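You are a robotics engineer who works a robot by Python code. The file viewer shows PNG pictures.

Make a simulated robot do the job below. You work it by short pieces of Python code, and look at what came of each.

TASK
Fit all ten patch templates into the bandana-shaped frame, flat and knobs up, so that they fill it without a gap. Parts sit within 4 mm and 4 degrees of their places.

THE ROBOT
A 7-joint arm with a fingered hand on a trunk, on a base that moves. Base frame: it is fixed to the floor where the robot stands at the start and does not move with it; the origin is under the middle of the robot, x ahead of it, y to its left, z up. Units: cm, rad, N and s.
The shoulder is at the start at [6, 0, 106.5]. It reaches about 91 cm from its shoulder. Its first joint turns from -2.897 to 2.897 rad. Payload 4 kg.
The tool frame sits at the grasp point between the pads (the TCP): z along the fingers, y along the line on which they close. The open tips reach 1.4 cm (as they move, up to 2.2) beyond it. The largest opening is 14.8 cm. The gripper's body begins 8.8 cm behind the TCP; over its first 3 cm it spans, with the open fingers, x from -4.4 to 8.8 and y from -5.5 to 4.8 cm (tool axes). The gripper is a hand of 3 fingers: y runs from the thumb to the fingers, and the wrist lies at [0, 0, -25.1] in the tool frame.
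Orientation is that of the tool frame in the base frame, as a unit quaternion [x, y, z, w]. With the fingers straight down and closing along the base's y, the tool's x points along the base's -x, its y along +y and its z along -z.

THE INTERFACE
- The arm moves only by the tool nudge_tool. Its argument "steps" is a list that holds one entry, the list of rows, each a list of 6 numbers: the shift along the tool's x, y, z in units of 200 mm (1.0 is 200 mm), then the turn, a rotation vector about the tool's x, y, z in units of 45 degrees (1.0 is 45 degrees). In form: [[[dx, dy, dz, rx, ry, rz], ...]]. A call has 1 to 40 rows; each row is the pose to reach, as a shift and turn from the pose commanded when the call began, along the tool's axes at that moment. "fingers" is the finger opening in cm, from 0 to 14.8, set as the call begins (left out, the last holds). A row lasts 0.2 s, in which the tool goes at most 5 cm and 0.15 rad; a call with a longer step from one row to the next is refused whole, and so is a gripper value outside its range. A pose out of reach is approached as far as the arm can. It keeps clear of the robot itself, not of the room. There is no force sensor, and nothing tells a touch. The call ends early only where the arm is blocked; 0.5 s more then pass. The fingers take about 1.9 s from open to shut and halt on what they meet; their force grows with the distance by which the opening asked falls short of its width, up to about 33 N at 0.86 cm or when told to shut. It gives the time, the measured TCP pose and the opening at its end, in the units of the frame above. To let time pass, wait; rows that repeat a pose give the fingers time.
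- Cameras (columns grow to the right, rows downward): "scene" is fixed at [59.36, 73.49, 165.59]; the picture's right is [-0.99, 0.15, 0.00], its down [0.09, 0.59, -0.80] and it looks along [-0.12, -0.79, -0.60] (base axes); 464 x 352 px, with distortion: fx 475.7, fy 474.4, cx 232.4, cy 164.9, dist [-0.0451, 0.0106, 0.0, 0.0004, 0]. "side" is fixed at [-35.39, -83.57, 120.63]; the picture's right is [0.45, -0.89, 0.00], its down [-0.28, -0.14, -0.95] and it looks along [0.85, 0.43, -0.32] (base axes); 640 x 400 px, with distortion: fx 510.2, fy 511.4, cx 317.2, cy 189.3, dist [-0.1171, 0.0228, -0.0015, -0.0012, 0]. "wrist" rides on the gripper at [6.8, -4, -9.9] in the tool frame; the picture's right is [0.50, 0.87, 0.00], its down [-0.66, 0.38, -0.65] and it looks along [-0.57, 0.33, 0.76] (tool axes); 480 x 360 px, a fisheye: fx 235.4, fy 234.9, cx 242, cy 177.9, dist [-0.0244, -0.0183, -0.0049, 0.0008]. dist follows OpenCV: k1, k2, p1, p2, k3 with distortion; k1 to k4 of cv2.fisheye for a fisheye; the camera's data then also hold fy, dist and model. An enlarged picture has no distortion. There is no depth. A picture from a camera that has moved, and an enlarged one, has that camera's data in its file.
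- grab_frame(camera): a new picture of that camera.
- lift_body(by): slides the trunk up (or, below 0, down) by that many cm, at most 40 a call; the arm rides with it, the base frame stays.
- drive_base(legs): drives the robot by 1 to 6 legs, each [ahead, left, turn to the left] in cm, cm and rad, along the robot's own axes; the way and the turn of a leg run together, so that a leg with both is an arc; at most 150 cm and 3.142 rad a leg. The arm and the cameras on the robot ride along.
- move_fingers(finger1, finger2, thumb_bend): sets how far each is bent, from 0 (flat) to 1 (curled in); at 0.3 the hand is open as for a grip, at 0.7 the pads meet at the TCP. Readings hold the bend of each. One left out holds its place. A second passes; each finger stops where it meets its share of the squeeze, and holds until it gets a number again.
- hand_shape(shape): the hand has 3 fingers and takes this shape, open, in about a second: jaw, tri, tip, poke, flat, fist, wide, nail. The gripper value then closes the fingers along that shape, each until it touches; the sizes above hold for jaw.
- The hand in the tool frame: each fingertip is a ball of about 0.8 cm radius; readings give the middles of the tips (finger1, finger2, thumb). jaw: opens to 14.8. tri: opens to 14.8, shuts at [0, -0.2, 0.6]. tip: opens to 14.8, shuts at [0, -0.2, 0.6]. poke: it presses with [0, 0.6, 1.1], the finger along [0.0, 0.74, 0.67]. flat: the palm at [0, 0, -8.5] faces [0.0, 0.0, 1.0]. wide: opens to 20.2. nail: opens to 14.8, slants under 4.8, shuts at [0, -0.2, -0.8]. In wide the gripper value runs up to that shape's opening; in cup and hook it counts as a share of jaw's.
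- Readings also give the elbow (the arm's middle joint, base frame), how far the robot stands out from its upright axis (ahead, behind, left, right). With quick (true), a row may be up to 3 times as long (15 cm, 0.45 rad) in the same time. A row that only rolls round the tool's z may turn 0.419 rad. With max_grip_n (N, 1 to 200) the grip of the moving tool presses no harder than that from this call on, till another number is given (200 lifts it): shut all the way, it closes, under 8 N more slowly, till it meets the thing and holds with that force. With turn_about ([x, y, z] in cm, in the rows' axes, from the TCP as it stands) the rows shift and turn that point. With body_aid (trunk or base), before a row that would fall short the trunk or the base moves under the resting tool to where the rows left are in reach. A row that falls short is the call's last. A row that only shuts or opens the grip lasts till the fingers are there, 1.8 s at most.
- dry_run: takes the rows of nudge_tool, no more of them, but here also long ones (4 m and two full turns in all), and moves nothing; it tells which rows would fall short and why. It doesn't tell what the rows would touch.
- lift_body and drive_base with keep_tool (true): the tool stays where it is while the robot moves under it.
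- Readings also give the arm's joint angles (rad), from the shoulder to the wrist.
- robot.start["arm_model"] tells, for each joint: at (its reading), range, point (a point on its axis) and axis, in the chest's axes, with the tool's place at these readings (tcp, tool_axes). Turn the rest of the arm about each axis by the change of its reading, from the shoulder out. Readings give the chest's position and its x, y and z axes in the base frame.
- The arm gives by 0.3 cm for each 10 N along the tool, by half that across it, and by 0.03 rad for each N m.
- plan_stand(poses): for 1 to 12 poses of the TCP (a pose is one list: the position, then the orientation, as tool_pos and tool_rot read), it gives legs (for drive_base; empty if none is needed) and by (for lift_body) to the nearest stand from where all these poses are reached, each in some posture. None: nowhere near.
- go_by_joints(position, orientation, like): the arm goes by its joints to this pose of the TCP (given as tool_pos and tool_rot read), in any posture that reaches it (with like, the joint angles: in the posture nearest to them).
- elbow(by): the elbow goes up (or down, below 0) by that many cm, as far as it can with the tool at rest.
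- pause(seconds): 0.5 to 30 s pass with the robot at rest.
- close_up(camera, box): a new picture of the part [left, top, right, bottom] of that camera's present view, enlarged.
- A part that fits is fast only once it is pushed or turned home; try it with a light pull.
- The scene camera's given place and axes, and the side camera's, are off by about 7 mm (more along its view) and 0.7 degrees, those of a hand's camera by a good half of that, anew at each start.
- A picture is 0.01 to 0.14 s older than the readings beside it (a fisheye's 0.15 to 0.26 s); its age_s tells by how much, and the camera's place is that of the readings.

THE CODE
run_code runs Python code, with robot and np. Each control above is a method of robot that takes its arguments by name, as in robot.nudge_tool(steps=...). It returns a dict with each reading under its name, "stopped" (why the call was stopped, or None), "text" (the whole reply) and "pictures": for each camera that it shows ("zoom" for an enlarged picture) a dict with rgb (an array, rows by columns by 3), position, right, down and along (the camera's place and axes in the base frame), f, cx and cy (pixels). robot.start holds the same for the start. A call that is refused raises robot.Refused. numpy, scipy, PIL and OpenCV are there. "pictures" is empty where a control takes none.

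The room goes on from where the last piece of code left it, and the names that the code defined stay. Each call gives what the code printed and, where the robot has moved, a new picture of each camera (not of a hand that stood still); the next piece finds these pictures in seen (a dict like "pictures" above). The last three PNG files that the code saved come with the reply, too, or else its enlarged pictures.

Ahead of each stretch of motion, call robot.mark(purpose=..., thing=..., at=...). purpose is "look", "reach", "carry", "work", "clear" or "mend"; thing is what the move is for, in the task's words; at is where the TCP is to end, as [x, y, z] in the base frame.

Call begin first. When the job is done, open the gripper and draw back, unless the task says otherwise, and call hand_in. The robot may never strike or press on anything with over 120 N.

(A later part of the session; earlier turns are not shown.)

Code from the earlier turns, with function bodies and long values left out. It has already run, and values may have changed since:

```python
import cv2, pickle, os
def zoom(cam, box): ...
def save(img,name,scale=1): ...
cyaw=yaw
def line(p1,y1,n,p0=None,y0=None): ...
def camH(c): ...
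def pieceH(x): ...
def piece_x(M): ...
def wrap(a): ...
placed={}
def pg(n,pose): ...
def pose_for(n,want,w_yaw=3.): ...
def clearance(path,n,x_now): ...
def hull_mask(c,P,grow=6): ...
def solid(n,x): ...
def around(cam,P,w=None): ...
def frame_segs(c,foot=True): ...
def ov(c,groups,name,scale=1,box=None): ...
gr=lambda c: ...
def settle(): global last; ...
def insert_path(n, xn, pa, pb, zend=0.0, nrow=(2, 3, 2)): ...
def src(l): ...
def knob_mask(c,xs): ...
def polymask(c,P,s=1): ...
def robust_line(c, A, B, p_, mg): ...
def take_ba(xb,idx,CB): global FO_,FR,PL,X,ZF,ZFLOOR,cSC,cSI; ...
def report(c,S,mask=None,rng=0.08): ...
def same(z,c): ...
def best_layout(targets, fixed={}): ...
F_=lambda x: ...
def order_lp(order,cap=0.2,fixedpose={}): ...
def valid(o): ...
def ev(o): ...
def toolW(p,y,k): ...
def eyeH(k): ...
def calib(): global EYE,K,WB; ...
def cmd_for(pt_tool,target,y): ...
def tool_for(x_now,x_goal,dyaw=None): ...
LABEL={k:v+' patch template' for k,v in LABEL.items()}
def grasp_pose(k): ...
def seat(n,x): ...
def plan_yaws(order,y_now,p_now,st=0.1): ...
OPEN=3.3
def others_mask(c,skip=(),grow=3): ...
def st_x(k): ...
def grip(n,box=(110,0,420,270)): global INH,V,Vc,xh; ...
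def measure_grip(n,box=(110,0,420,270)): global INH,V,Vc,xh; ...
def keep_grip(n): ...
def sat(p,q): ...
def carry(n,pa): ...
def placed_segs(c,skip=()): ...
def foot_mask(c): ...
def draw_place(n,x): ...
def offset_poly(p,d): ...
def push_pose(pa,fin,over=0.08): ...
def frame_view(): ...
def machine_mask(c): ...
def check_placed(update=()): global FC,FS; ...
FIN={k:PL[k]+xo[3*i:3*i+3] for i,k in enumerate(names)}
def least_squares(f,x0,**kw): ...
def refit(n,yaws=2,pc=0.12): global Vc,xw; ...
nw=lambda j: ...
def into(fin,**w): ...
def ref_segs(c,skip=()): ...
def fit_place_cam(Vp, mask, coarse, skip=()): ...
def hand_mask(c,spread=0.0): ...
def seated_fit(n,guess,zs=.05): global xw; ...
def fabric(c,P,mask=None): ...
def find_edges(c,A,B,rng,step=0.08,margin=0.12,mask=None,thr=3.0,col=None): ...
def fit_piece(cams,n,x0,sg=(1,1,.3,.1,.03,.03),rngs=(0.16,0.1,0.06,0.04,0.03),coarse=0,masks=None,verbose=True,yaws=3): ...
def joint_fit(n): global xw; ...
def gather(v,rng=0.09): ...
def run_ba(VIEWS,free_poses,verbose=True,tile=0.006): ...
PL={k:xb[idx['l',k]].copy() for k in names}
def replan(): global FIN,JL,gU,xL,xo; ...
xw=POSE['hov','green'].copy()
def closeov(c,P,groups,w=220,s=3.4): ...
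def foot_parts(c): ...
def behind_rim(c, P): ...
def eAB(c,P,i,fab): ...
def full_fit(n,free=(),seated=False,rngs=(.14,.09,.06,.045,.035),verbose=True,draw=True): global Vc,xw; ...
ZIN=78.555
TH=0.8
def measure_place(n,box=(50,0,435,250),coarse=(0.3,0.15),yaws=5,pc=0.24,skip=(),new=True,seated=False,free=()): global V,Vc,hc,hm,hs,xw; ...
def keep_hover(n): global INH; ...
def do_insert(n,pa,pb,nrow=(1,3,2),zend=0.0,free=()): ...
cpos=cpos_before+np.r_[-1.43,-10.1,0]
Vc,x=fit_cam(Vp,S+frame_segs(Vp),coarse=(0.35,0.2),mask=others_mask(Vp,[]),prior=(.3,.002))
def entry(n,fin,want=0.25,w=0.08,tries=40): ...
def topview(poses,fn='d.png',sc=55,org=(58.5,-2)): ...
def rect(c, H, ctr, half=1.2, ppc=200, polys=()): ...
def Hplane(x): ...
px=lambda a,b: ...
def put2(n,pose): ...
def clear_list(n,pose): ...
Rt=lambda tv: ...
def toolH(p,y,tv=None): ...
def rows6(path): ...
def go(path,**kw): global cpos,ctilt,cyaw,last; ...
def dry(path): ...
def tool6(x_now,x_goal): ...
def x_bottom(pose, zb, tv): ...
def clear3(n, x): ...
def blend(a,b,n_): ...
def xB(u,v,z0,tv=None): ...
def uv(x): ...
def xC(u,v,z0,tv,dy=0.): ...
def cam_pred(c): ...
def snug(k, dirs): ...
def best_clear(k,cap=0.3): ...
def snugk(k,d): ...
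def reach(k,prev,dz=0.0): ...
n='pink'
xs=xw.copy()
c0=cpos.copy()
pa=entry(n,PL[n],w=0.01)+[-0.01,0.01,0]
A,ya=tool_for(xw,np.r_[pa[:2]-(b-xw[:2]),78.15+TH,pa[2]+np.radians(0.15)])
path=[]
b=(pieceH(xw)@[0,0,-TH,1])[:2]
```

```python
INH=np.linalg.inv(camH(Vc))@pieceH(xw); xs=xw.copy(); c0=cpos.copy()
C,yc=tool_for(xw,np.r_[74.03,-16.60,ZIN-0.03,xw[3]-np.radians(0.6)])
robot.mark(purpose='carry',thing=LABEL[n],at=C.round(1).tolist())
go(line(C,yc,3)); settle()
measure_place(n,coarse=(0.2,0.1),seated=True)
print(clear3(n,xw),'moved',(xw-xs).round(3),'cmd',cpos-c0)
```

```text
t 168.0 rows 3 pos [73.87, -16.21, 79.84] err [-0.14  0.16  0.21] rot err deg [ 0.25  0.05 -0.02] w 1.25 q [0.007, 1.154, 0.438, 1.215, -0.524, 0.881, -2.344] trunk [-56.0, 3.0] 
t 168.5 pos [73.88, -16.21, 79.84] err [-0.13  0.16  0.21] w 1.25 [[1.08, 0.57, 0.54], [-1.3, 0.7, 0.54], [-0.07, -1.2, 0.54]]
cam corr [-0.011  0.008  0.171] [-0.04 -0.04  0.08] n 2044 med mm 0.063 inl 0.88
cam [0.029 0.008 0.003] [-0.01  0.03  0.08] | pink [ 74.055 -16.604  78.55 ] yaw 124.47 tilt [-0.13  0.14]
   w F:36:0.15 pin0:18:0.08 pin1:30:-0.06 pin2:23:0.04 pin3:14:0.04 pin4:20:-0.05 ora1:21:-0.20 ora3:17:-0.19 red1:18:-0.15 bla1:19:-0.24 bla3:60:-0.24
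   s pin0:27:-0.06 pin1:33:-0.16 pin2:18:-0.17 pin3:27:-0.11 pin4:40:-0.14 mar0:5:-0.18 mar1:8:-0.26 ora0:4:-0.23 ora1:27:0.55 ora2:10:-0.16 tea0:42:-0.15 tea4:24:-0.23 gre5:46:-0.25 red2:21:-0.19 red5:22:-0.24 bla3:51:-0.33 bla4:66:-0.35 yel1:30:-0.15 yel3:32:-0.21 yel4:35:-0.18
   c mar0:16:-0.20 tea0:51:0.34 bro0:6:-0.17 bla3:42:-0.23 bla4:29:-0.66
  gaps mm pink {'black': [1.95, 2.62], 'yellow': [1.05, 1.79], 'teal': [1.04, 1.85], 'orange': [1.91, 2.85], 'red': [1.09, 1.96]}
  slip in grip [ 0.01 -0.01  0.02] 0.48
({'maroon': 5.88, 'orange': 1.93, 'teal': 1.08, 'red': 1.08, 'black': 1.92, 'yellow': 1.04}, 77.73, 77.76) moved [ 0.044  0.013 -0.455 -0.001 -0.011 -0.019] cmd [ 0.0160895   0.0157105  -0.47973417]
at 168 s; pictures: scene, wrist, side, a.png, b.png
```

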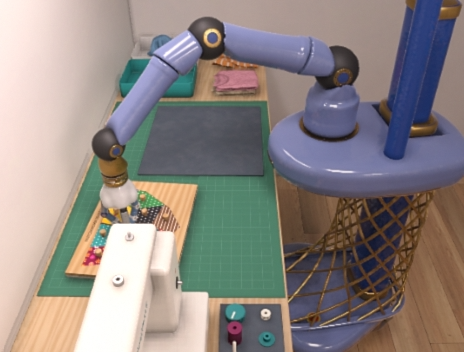

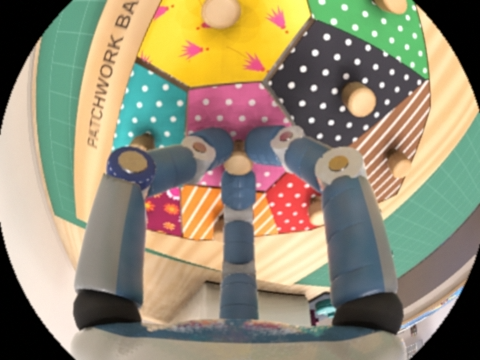

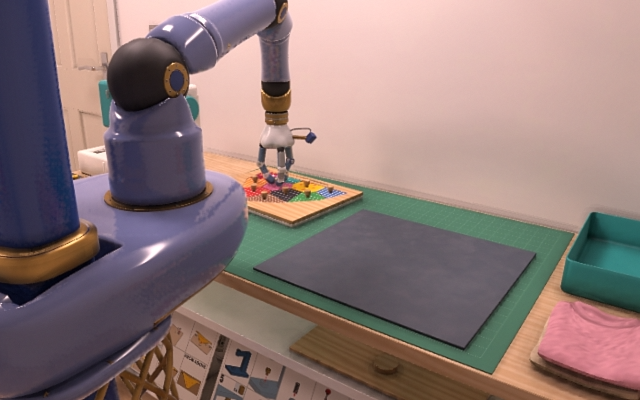

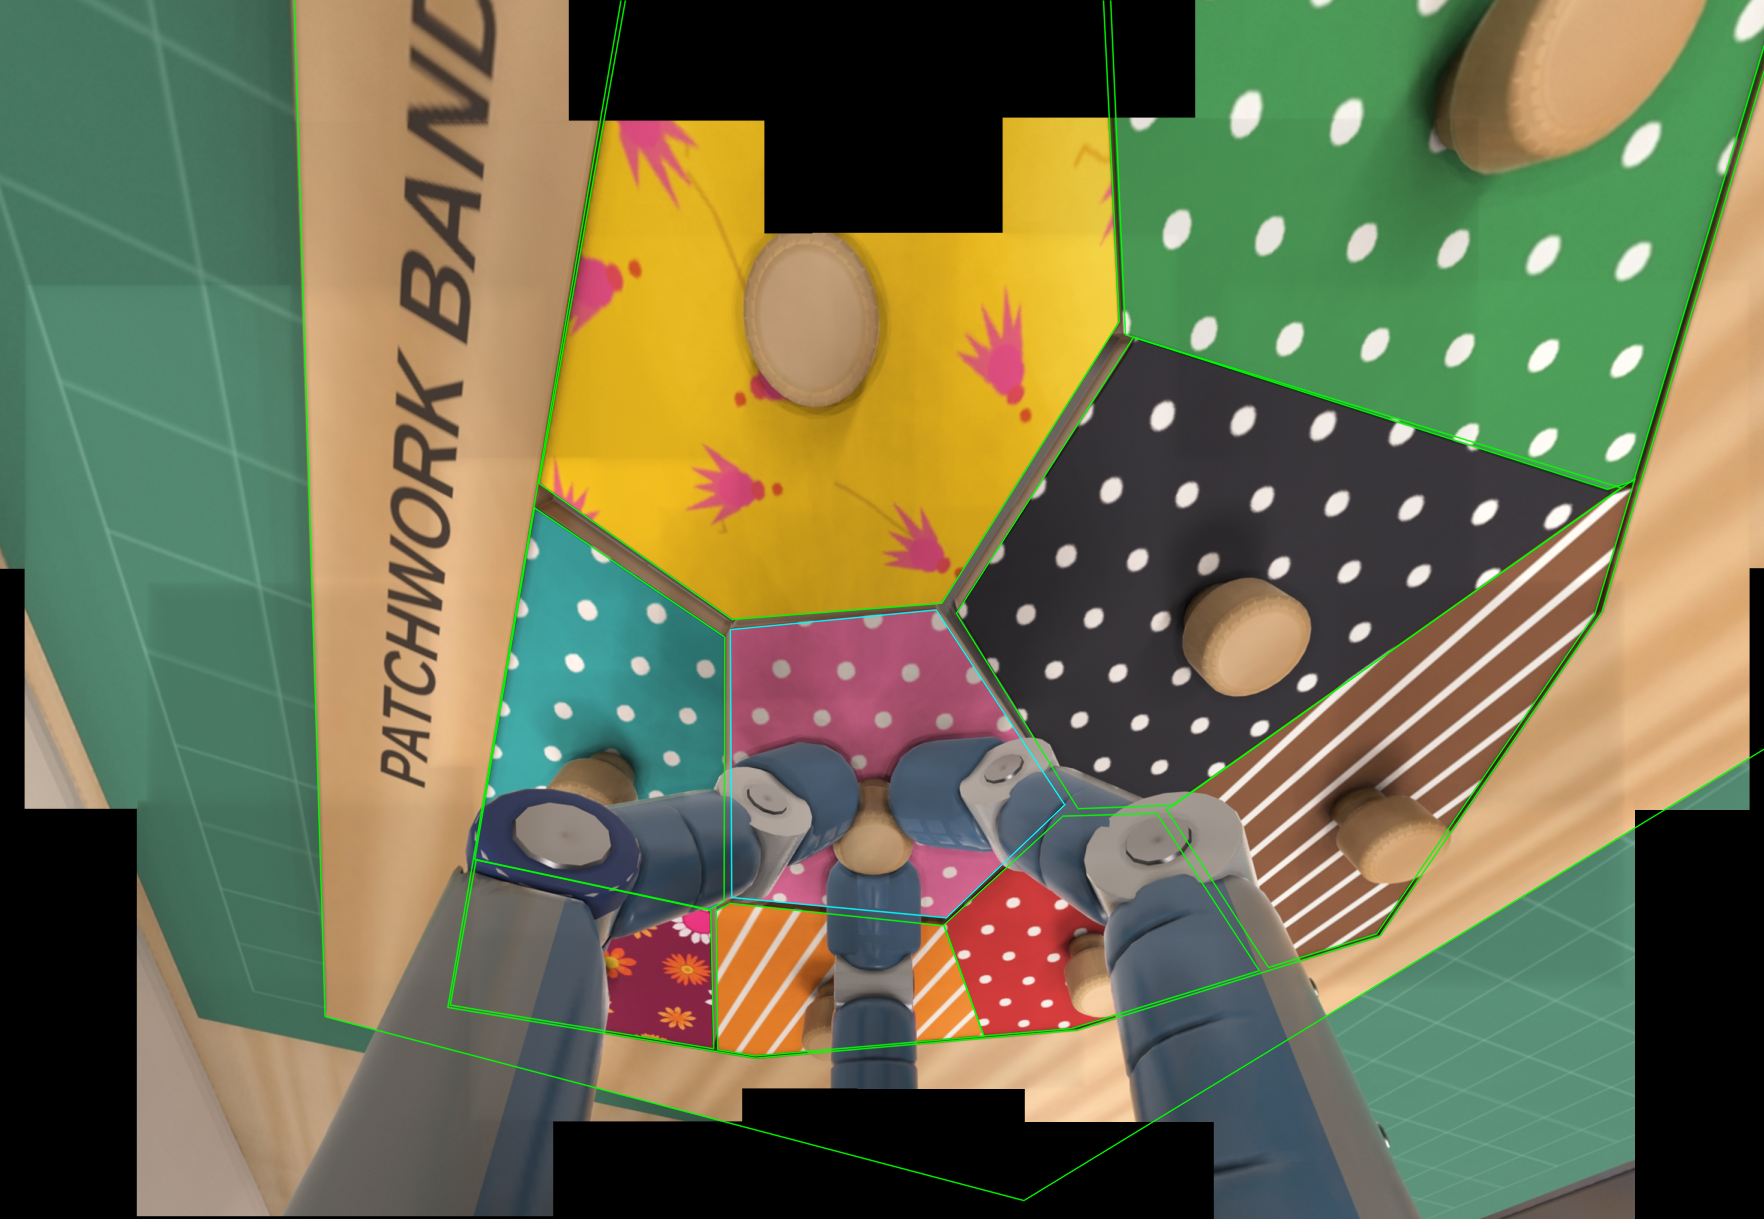

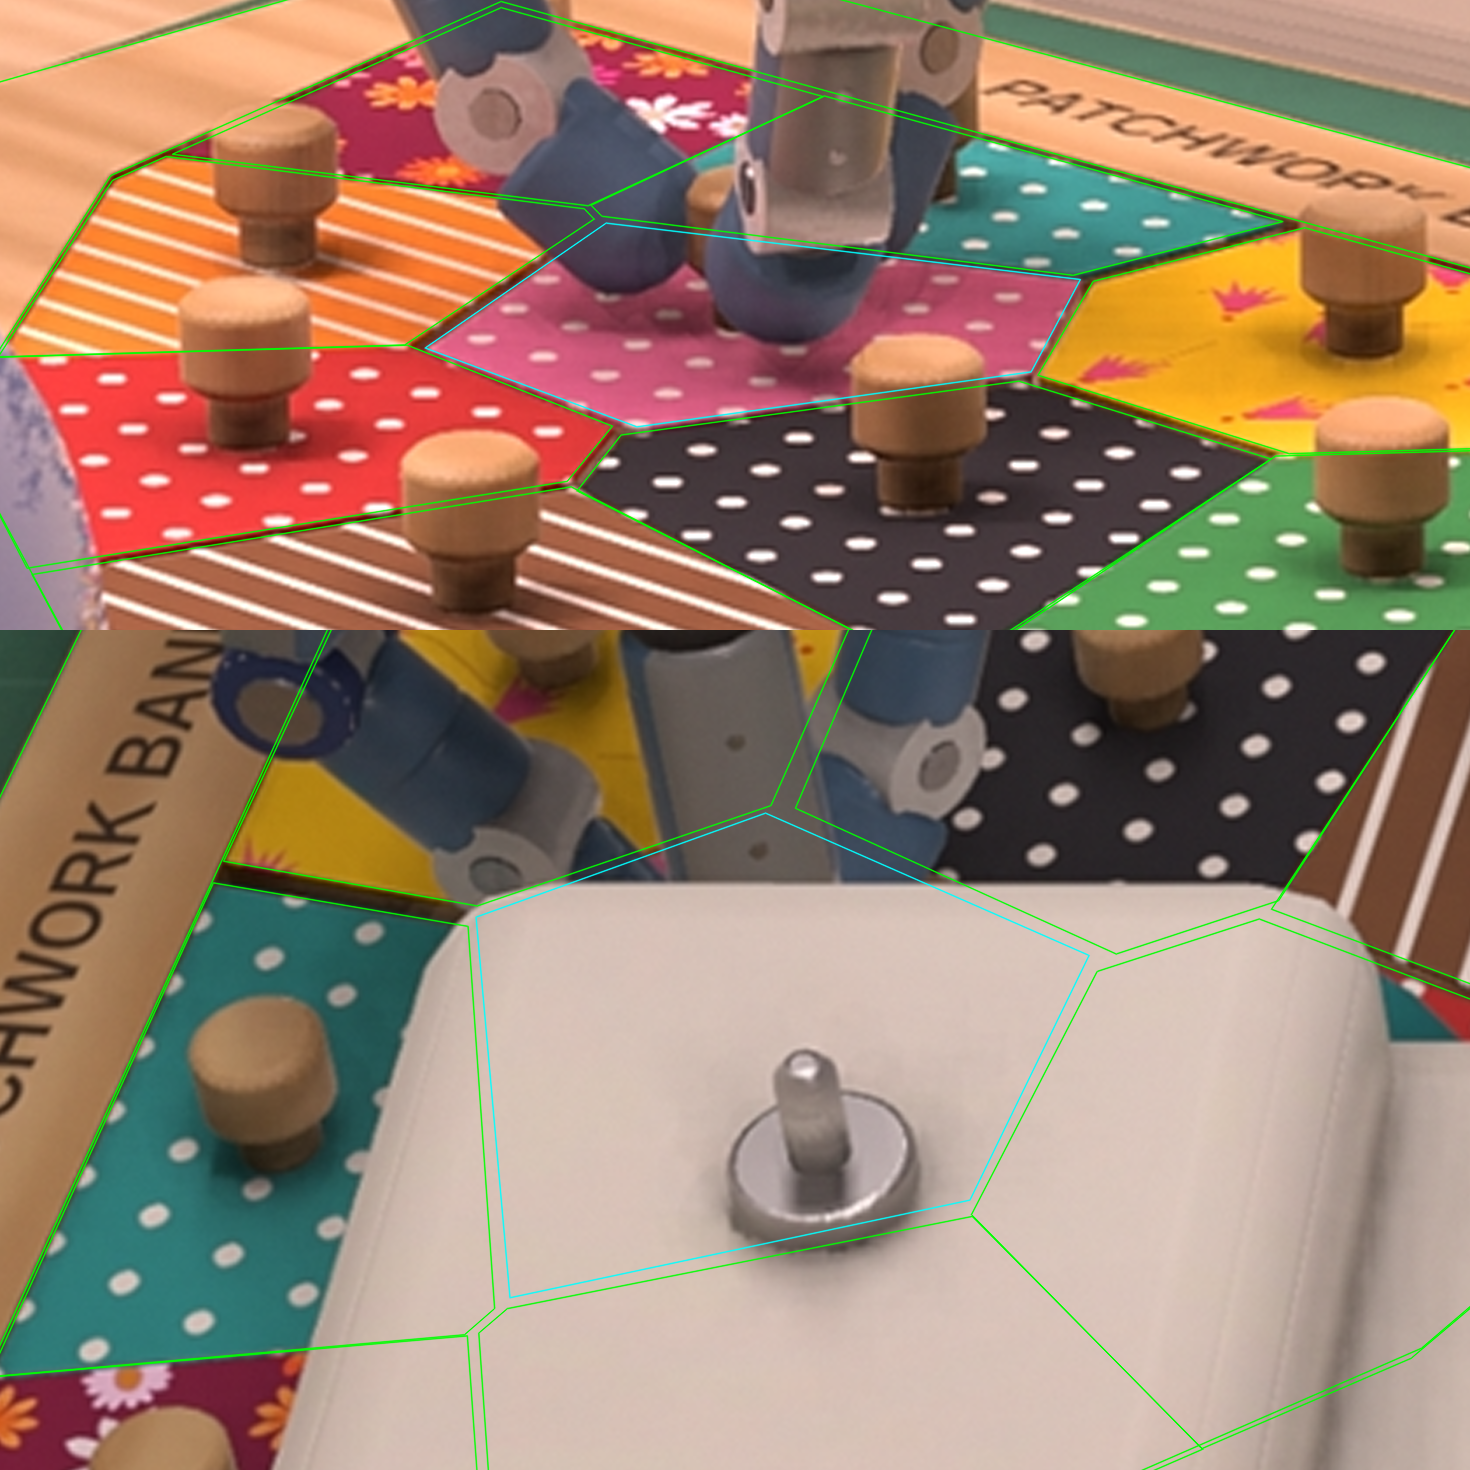

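```python
seat(n,xw)
end=np.array([61.0,-25.0,96.0]); up=cpos+[0,0,6.0]
p_up=line(up,cyaw,4); p_back=line(end,cyaw-0.3,7,p0=up)
assert dry([(cpos,cyaw)]+p_up+p_back)
robot.mark(purpose='clear',thing=LABEL[n],at=end.tolist())
go([(cpos,cyaw)],fingers=OPEN); go(p_up); go(p_back,fingers=9.0)
check_placed()
```

```text
dry: every row is in reach
t 169.8 rows 1 pos [73.82, -16.1, 79.73] err [-0.19  0.27  0.1 ] rot err deg [ 0.25  0.05 -0.02] w 3.39 q [0.007, 1.155, 0.438, 1.215, -0.524, 0.88, -2.342] trunk [-56.0, 3.0] 
t 171.0 rows 4 pos [73.87, -16.25, 85.91] err [-0.14  0.12  0.28] rot err deg [ 0.25  0.05 -0.02] w 3.4 q [0.028, 1.04, 0.473, 1.248, -0.494, 0.963, -2.353] trunk [-56.0, 3.0] 
t 172.8 rows 7 pos [60.8, -24.93, 96.11] err [-0.2   0.07  0.11] rot err deg [ 0.22 -0.4   0.24] w 8.89 q [0.304, 0.497, 0.518, 1.902, -0.323, 0.82, -2.196] trunk [-56.0, 3.0] 
maroon xyz [80.232 -9.175 78.555] yaw 77.38 tilt [ 0. -0.] e0:11:-0.01 e1:10:-0.01 e2:17:0.03 e3:18:0.33 | e0:20:-0.34 e1:19:0.02 e2:20:-0.12
    moved mm [-0.58 -0.31] -0.32
orange xyz [73.529 -9.917 78.555] yaw -46.85 tilt [-0. -0.] e0:6:-0.01 e1:41:-0.05 e2:13:0.03 e3:35:-0.06 e5:30:-0.02 | 
    moved mm [-0.06 -0.41] 0.08
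teal xyz [ 79.651 -15.791  78.553] yaw 169.83 tilt [0. 0.] e0:62:-0.12 e1:27:-0.05 e3:44:0.57 e4:30:0.10 | e0:58:0.13 e1:32:0.13 e4:21:0.04
    moved mm [0.19 0.09] -0.49
blue xyz [ 75.173 -31.515  78.556] yaw 145.93 tilt [-0.  0.] e0:20:0.11 e1:31:0.10 e2:43:0.02 | e1:33:0.51 e2:43:-0.00 e3:45:0.12
    moved mm [-0.5  -0.12] -0.18
green xyz [ 69.486 -27.924  78.556] yaw -77.36 tilt [-0.01 -0.  ] e0:11:0.24 e1:77:0.04 e5:59:0.00 | e0:24:0.41 e1:64:0.29 e3:85:0.11 e4:24:0.45 e5:63:0.12
    moved mm [-0.59 -0.13] -0.05
red xyz [ 67.438 -13.522  78.555] yaw 146.13 tilt [-0. -0.] e0:23:-0.11 e1:47:0.25 e2:26:-0.24 e5:30:0.08 | 
    moved mm [ 0.63 -0.02] 1.08
brown xyz [ 63.675 -19.128  78.555] yaw -145.05 tilt [ 0. -0.] e0:23:0.01 e2:22:0.05 e3:7:0.06 e4:57:-0.02 | e0:8:0.50 e1:11:-0.02 e2:66:-0.04 e3:18:0.13 e4:57:-0.01
    moved mm [-0.29 -0.56] 0.1
black xyz [ 69.179 -21.891  78.554] yaw 175.31 tilt [0.01 0.  ] e0:48:-0.29 e1:30:0.34 e2:15:-0.14 e3:71:-0.02 e4:87:0.07 | e0:36:-0.42 e1:12:-0.06 e3:55:-0.09 e4:72:-0.16
    moved mm [0.27 0.33] -0.38
yellow xyz [ 76.64  -23.926  78.552] yaw 25.79 tilt [0.01 0.  ] e0:45:-0.13 e1:48:0.02 e2:11:0.09 e3:51:0.11 e4:47:-0.05 e5:37:0.05 | e0:23:-0.08 e1:52:-0.03 e2:38:-0.22 e3:52:-0.09 e4:70:-0.11 e5:22:0.04
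    moved mm [-0.27  0.11] -0.09
pink xyz [ 74.008 -16.628  78.555] yaw 124.41 tilt [0. 0.] e0:33:0.05 e1:38:0.01 e2:47:-0.04 e3:49:0.02 e4:50:-0.06 | 
    moved mm [-0.47 -0.24] -0.05
at 173 s; pictures: scene, wrist, side, b.png, c.png
```

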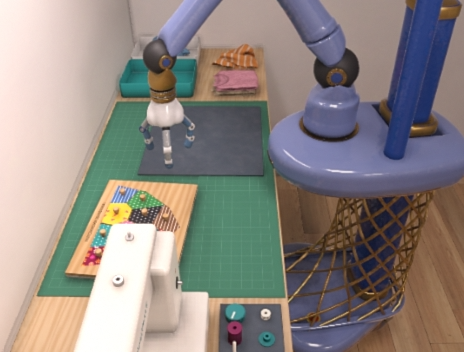

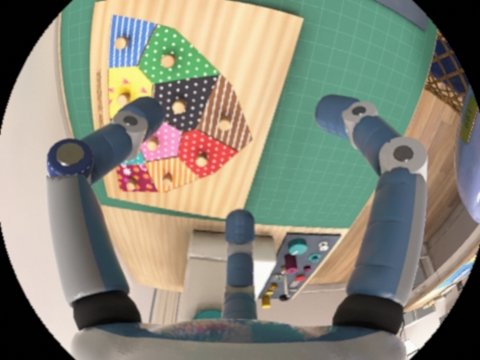

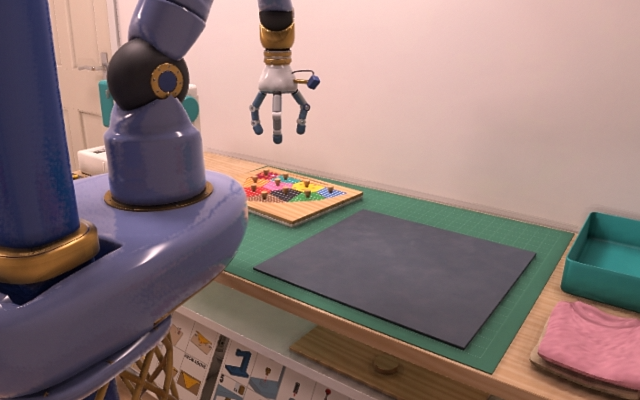

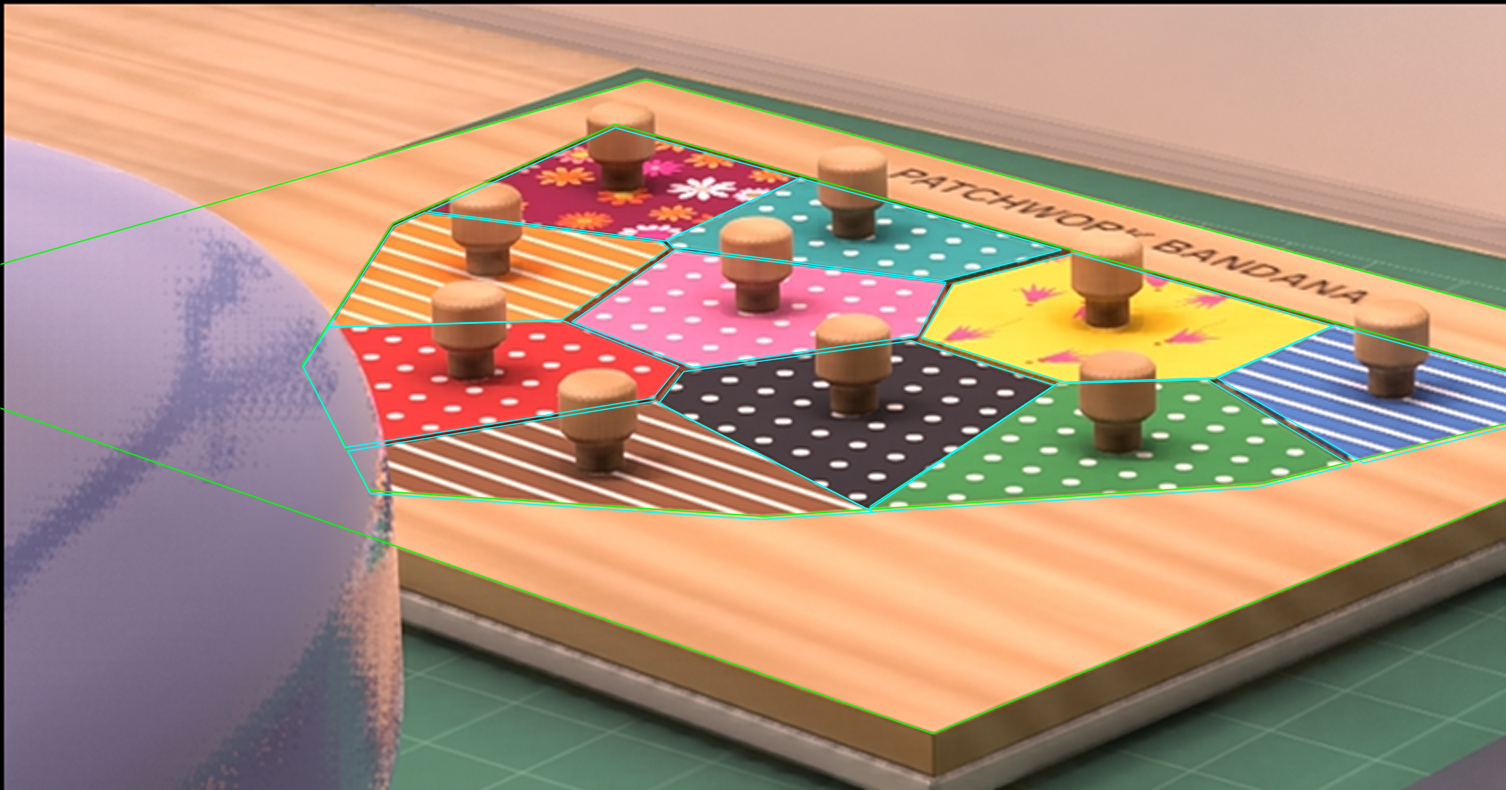

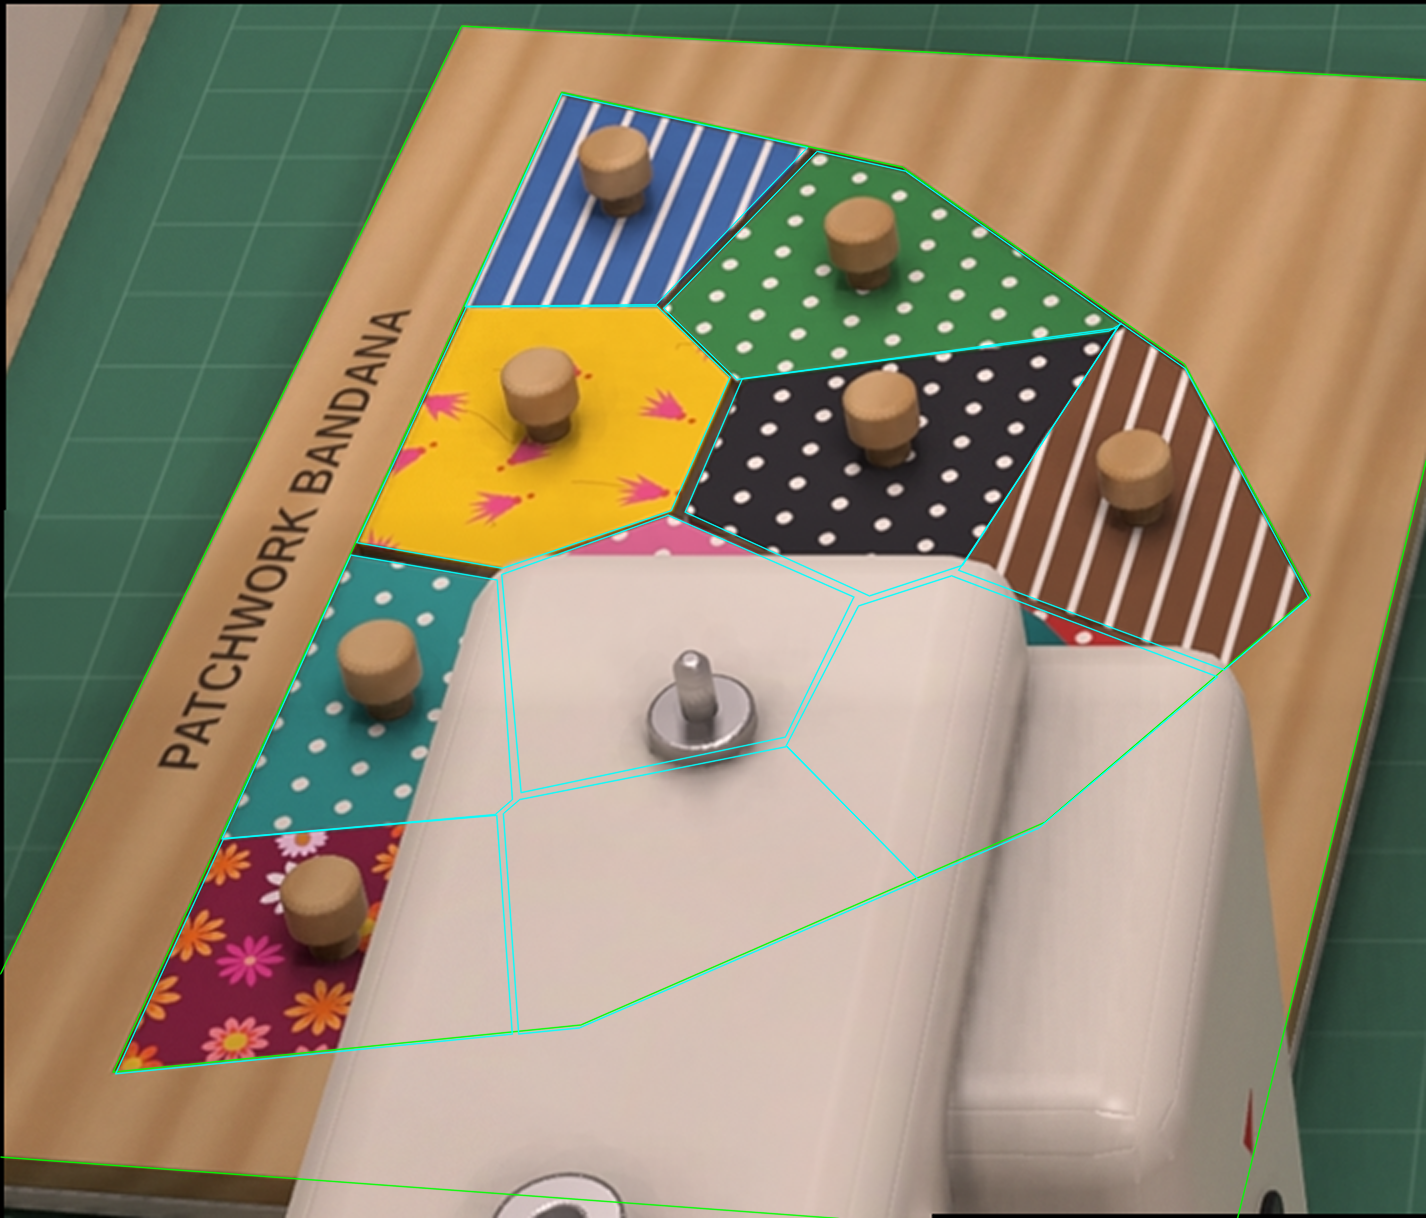

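```python
for k in placed: d=placed[k]-PL[k]; print('%-7s off %.1f mm, %.2f deg'%(k,10*np.linalg.norm(d[:2]),np.degrees(wrap(d[2]))))
z=zoom('wrist',[85,0,285,200]); save(cv2.resize(z['rgb'],None,fx=2.2,fy=2.2,interpolation=cv2.INTER_CUBIC),'a.png')
rows=[]
for cam in ('scene','side'):
    a=robot.start['pictures'][cam]['rgb']; b=robot.grab_frame(camera=cam)['pictures'][cam]['rgb']
    im=np.hstack([a,b]); rows.append(cv2.resize(im,(1600,int(im.shape[0]*1600/im.shape[1])),interpolation=cv2.INTER_CUBIC))
save(np.vstack(rows),'b.png')
```

```text
maroon  off 1.2 mm, -0.05 deg
orange  off 1.0 mm, -0.16 deg
teal    off 1.8 mm, 0.14 deg
blue    off 1.8 mm, 0.14 deg
green   off 0.9 mm, -0.35 deg
red     off 1.4 mm, -0.33 deg
brown   off 0.8 mm, -0.10 deg
black   off 2.3 mm, 0.10 deg
yellow  off 1.9 mm, -0.31 deg
pink    off 1.1 mm, 0.84 deg
at 173 s; pictures: a.png, b.png
```

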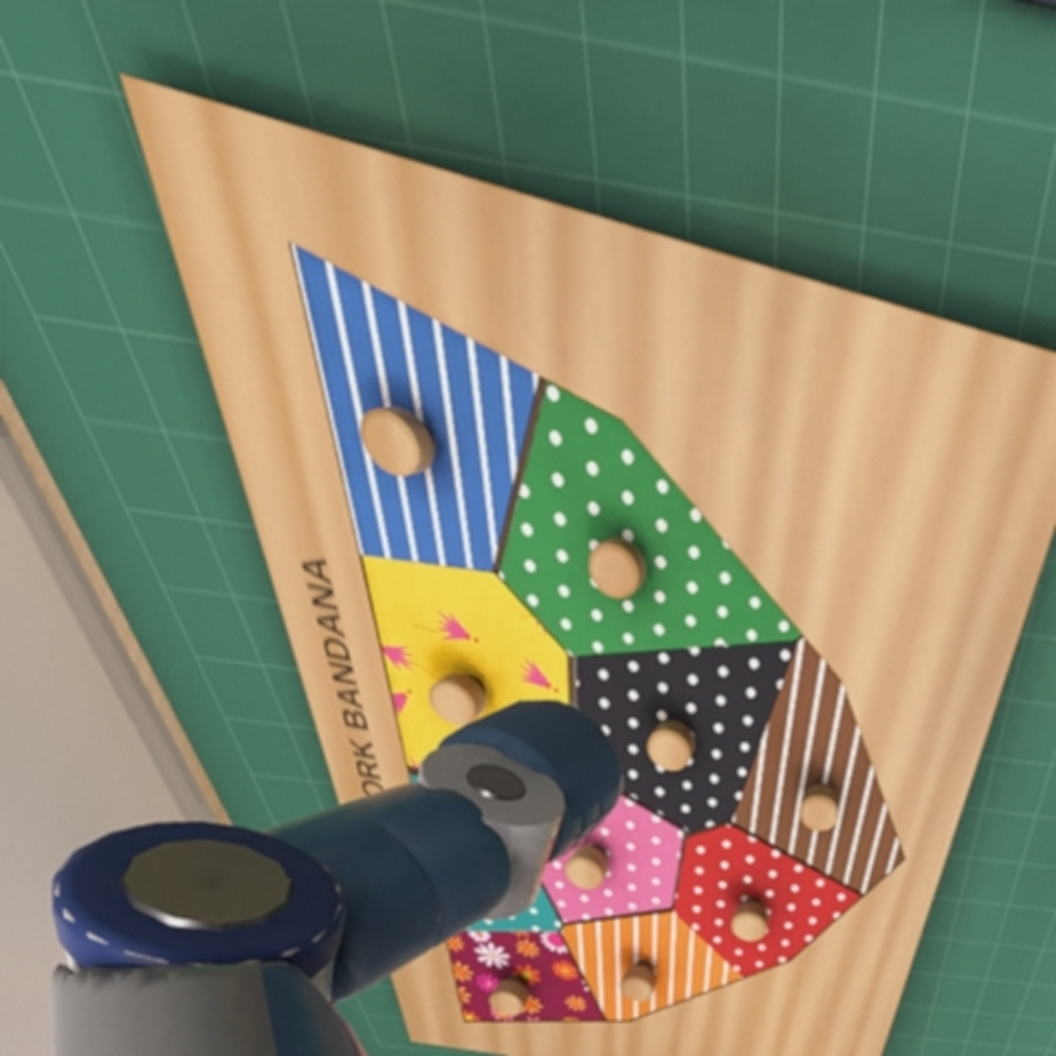

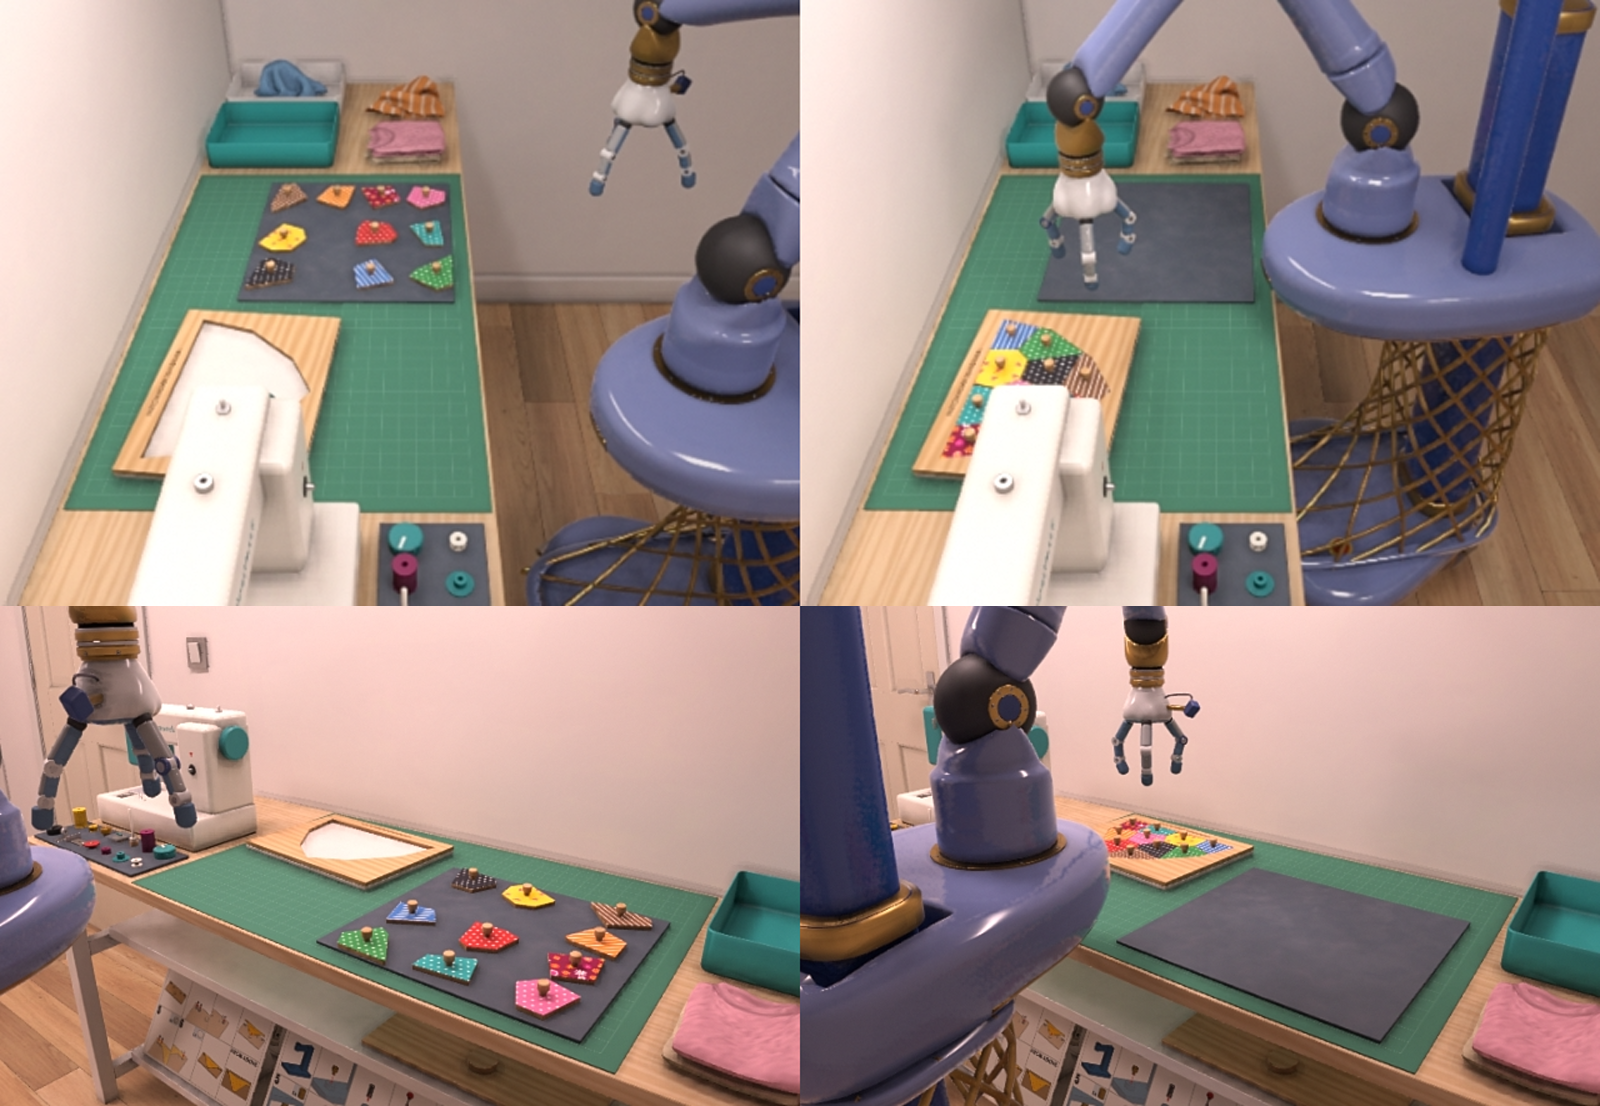

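Request:
hand_in()

```text
Handed in.
```

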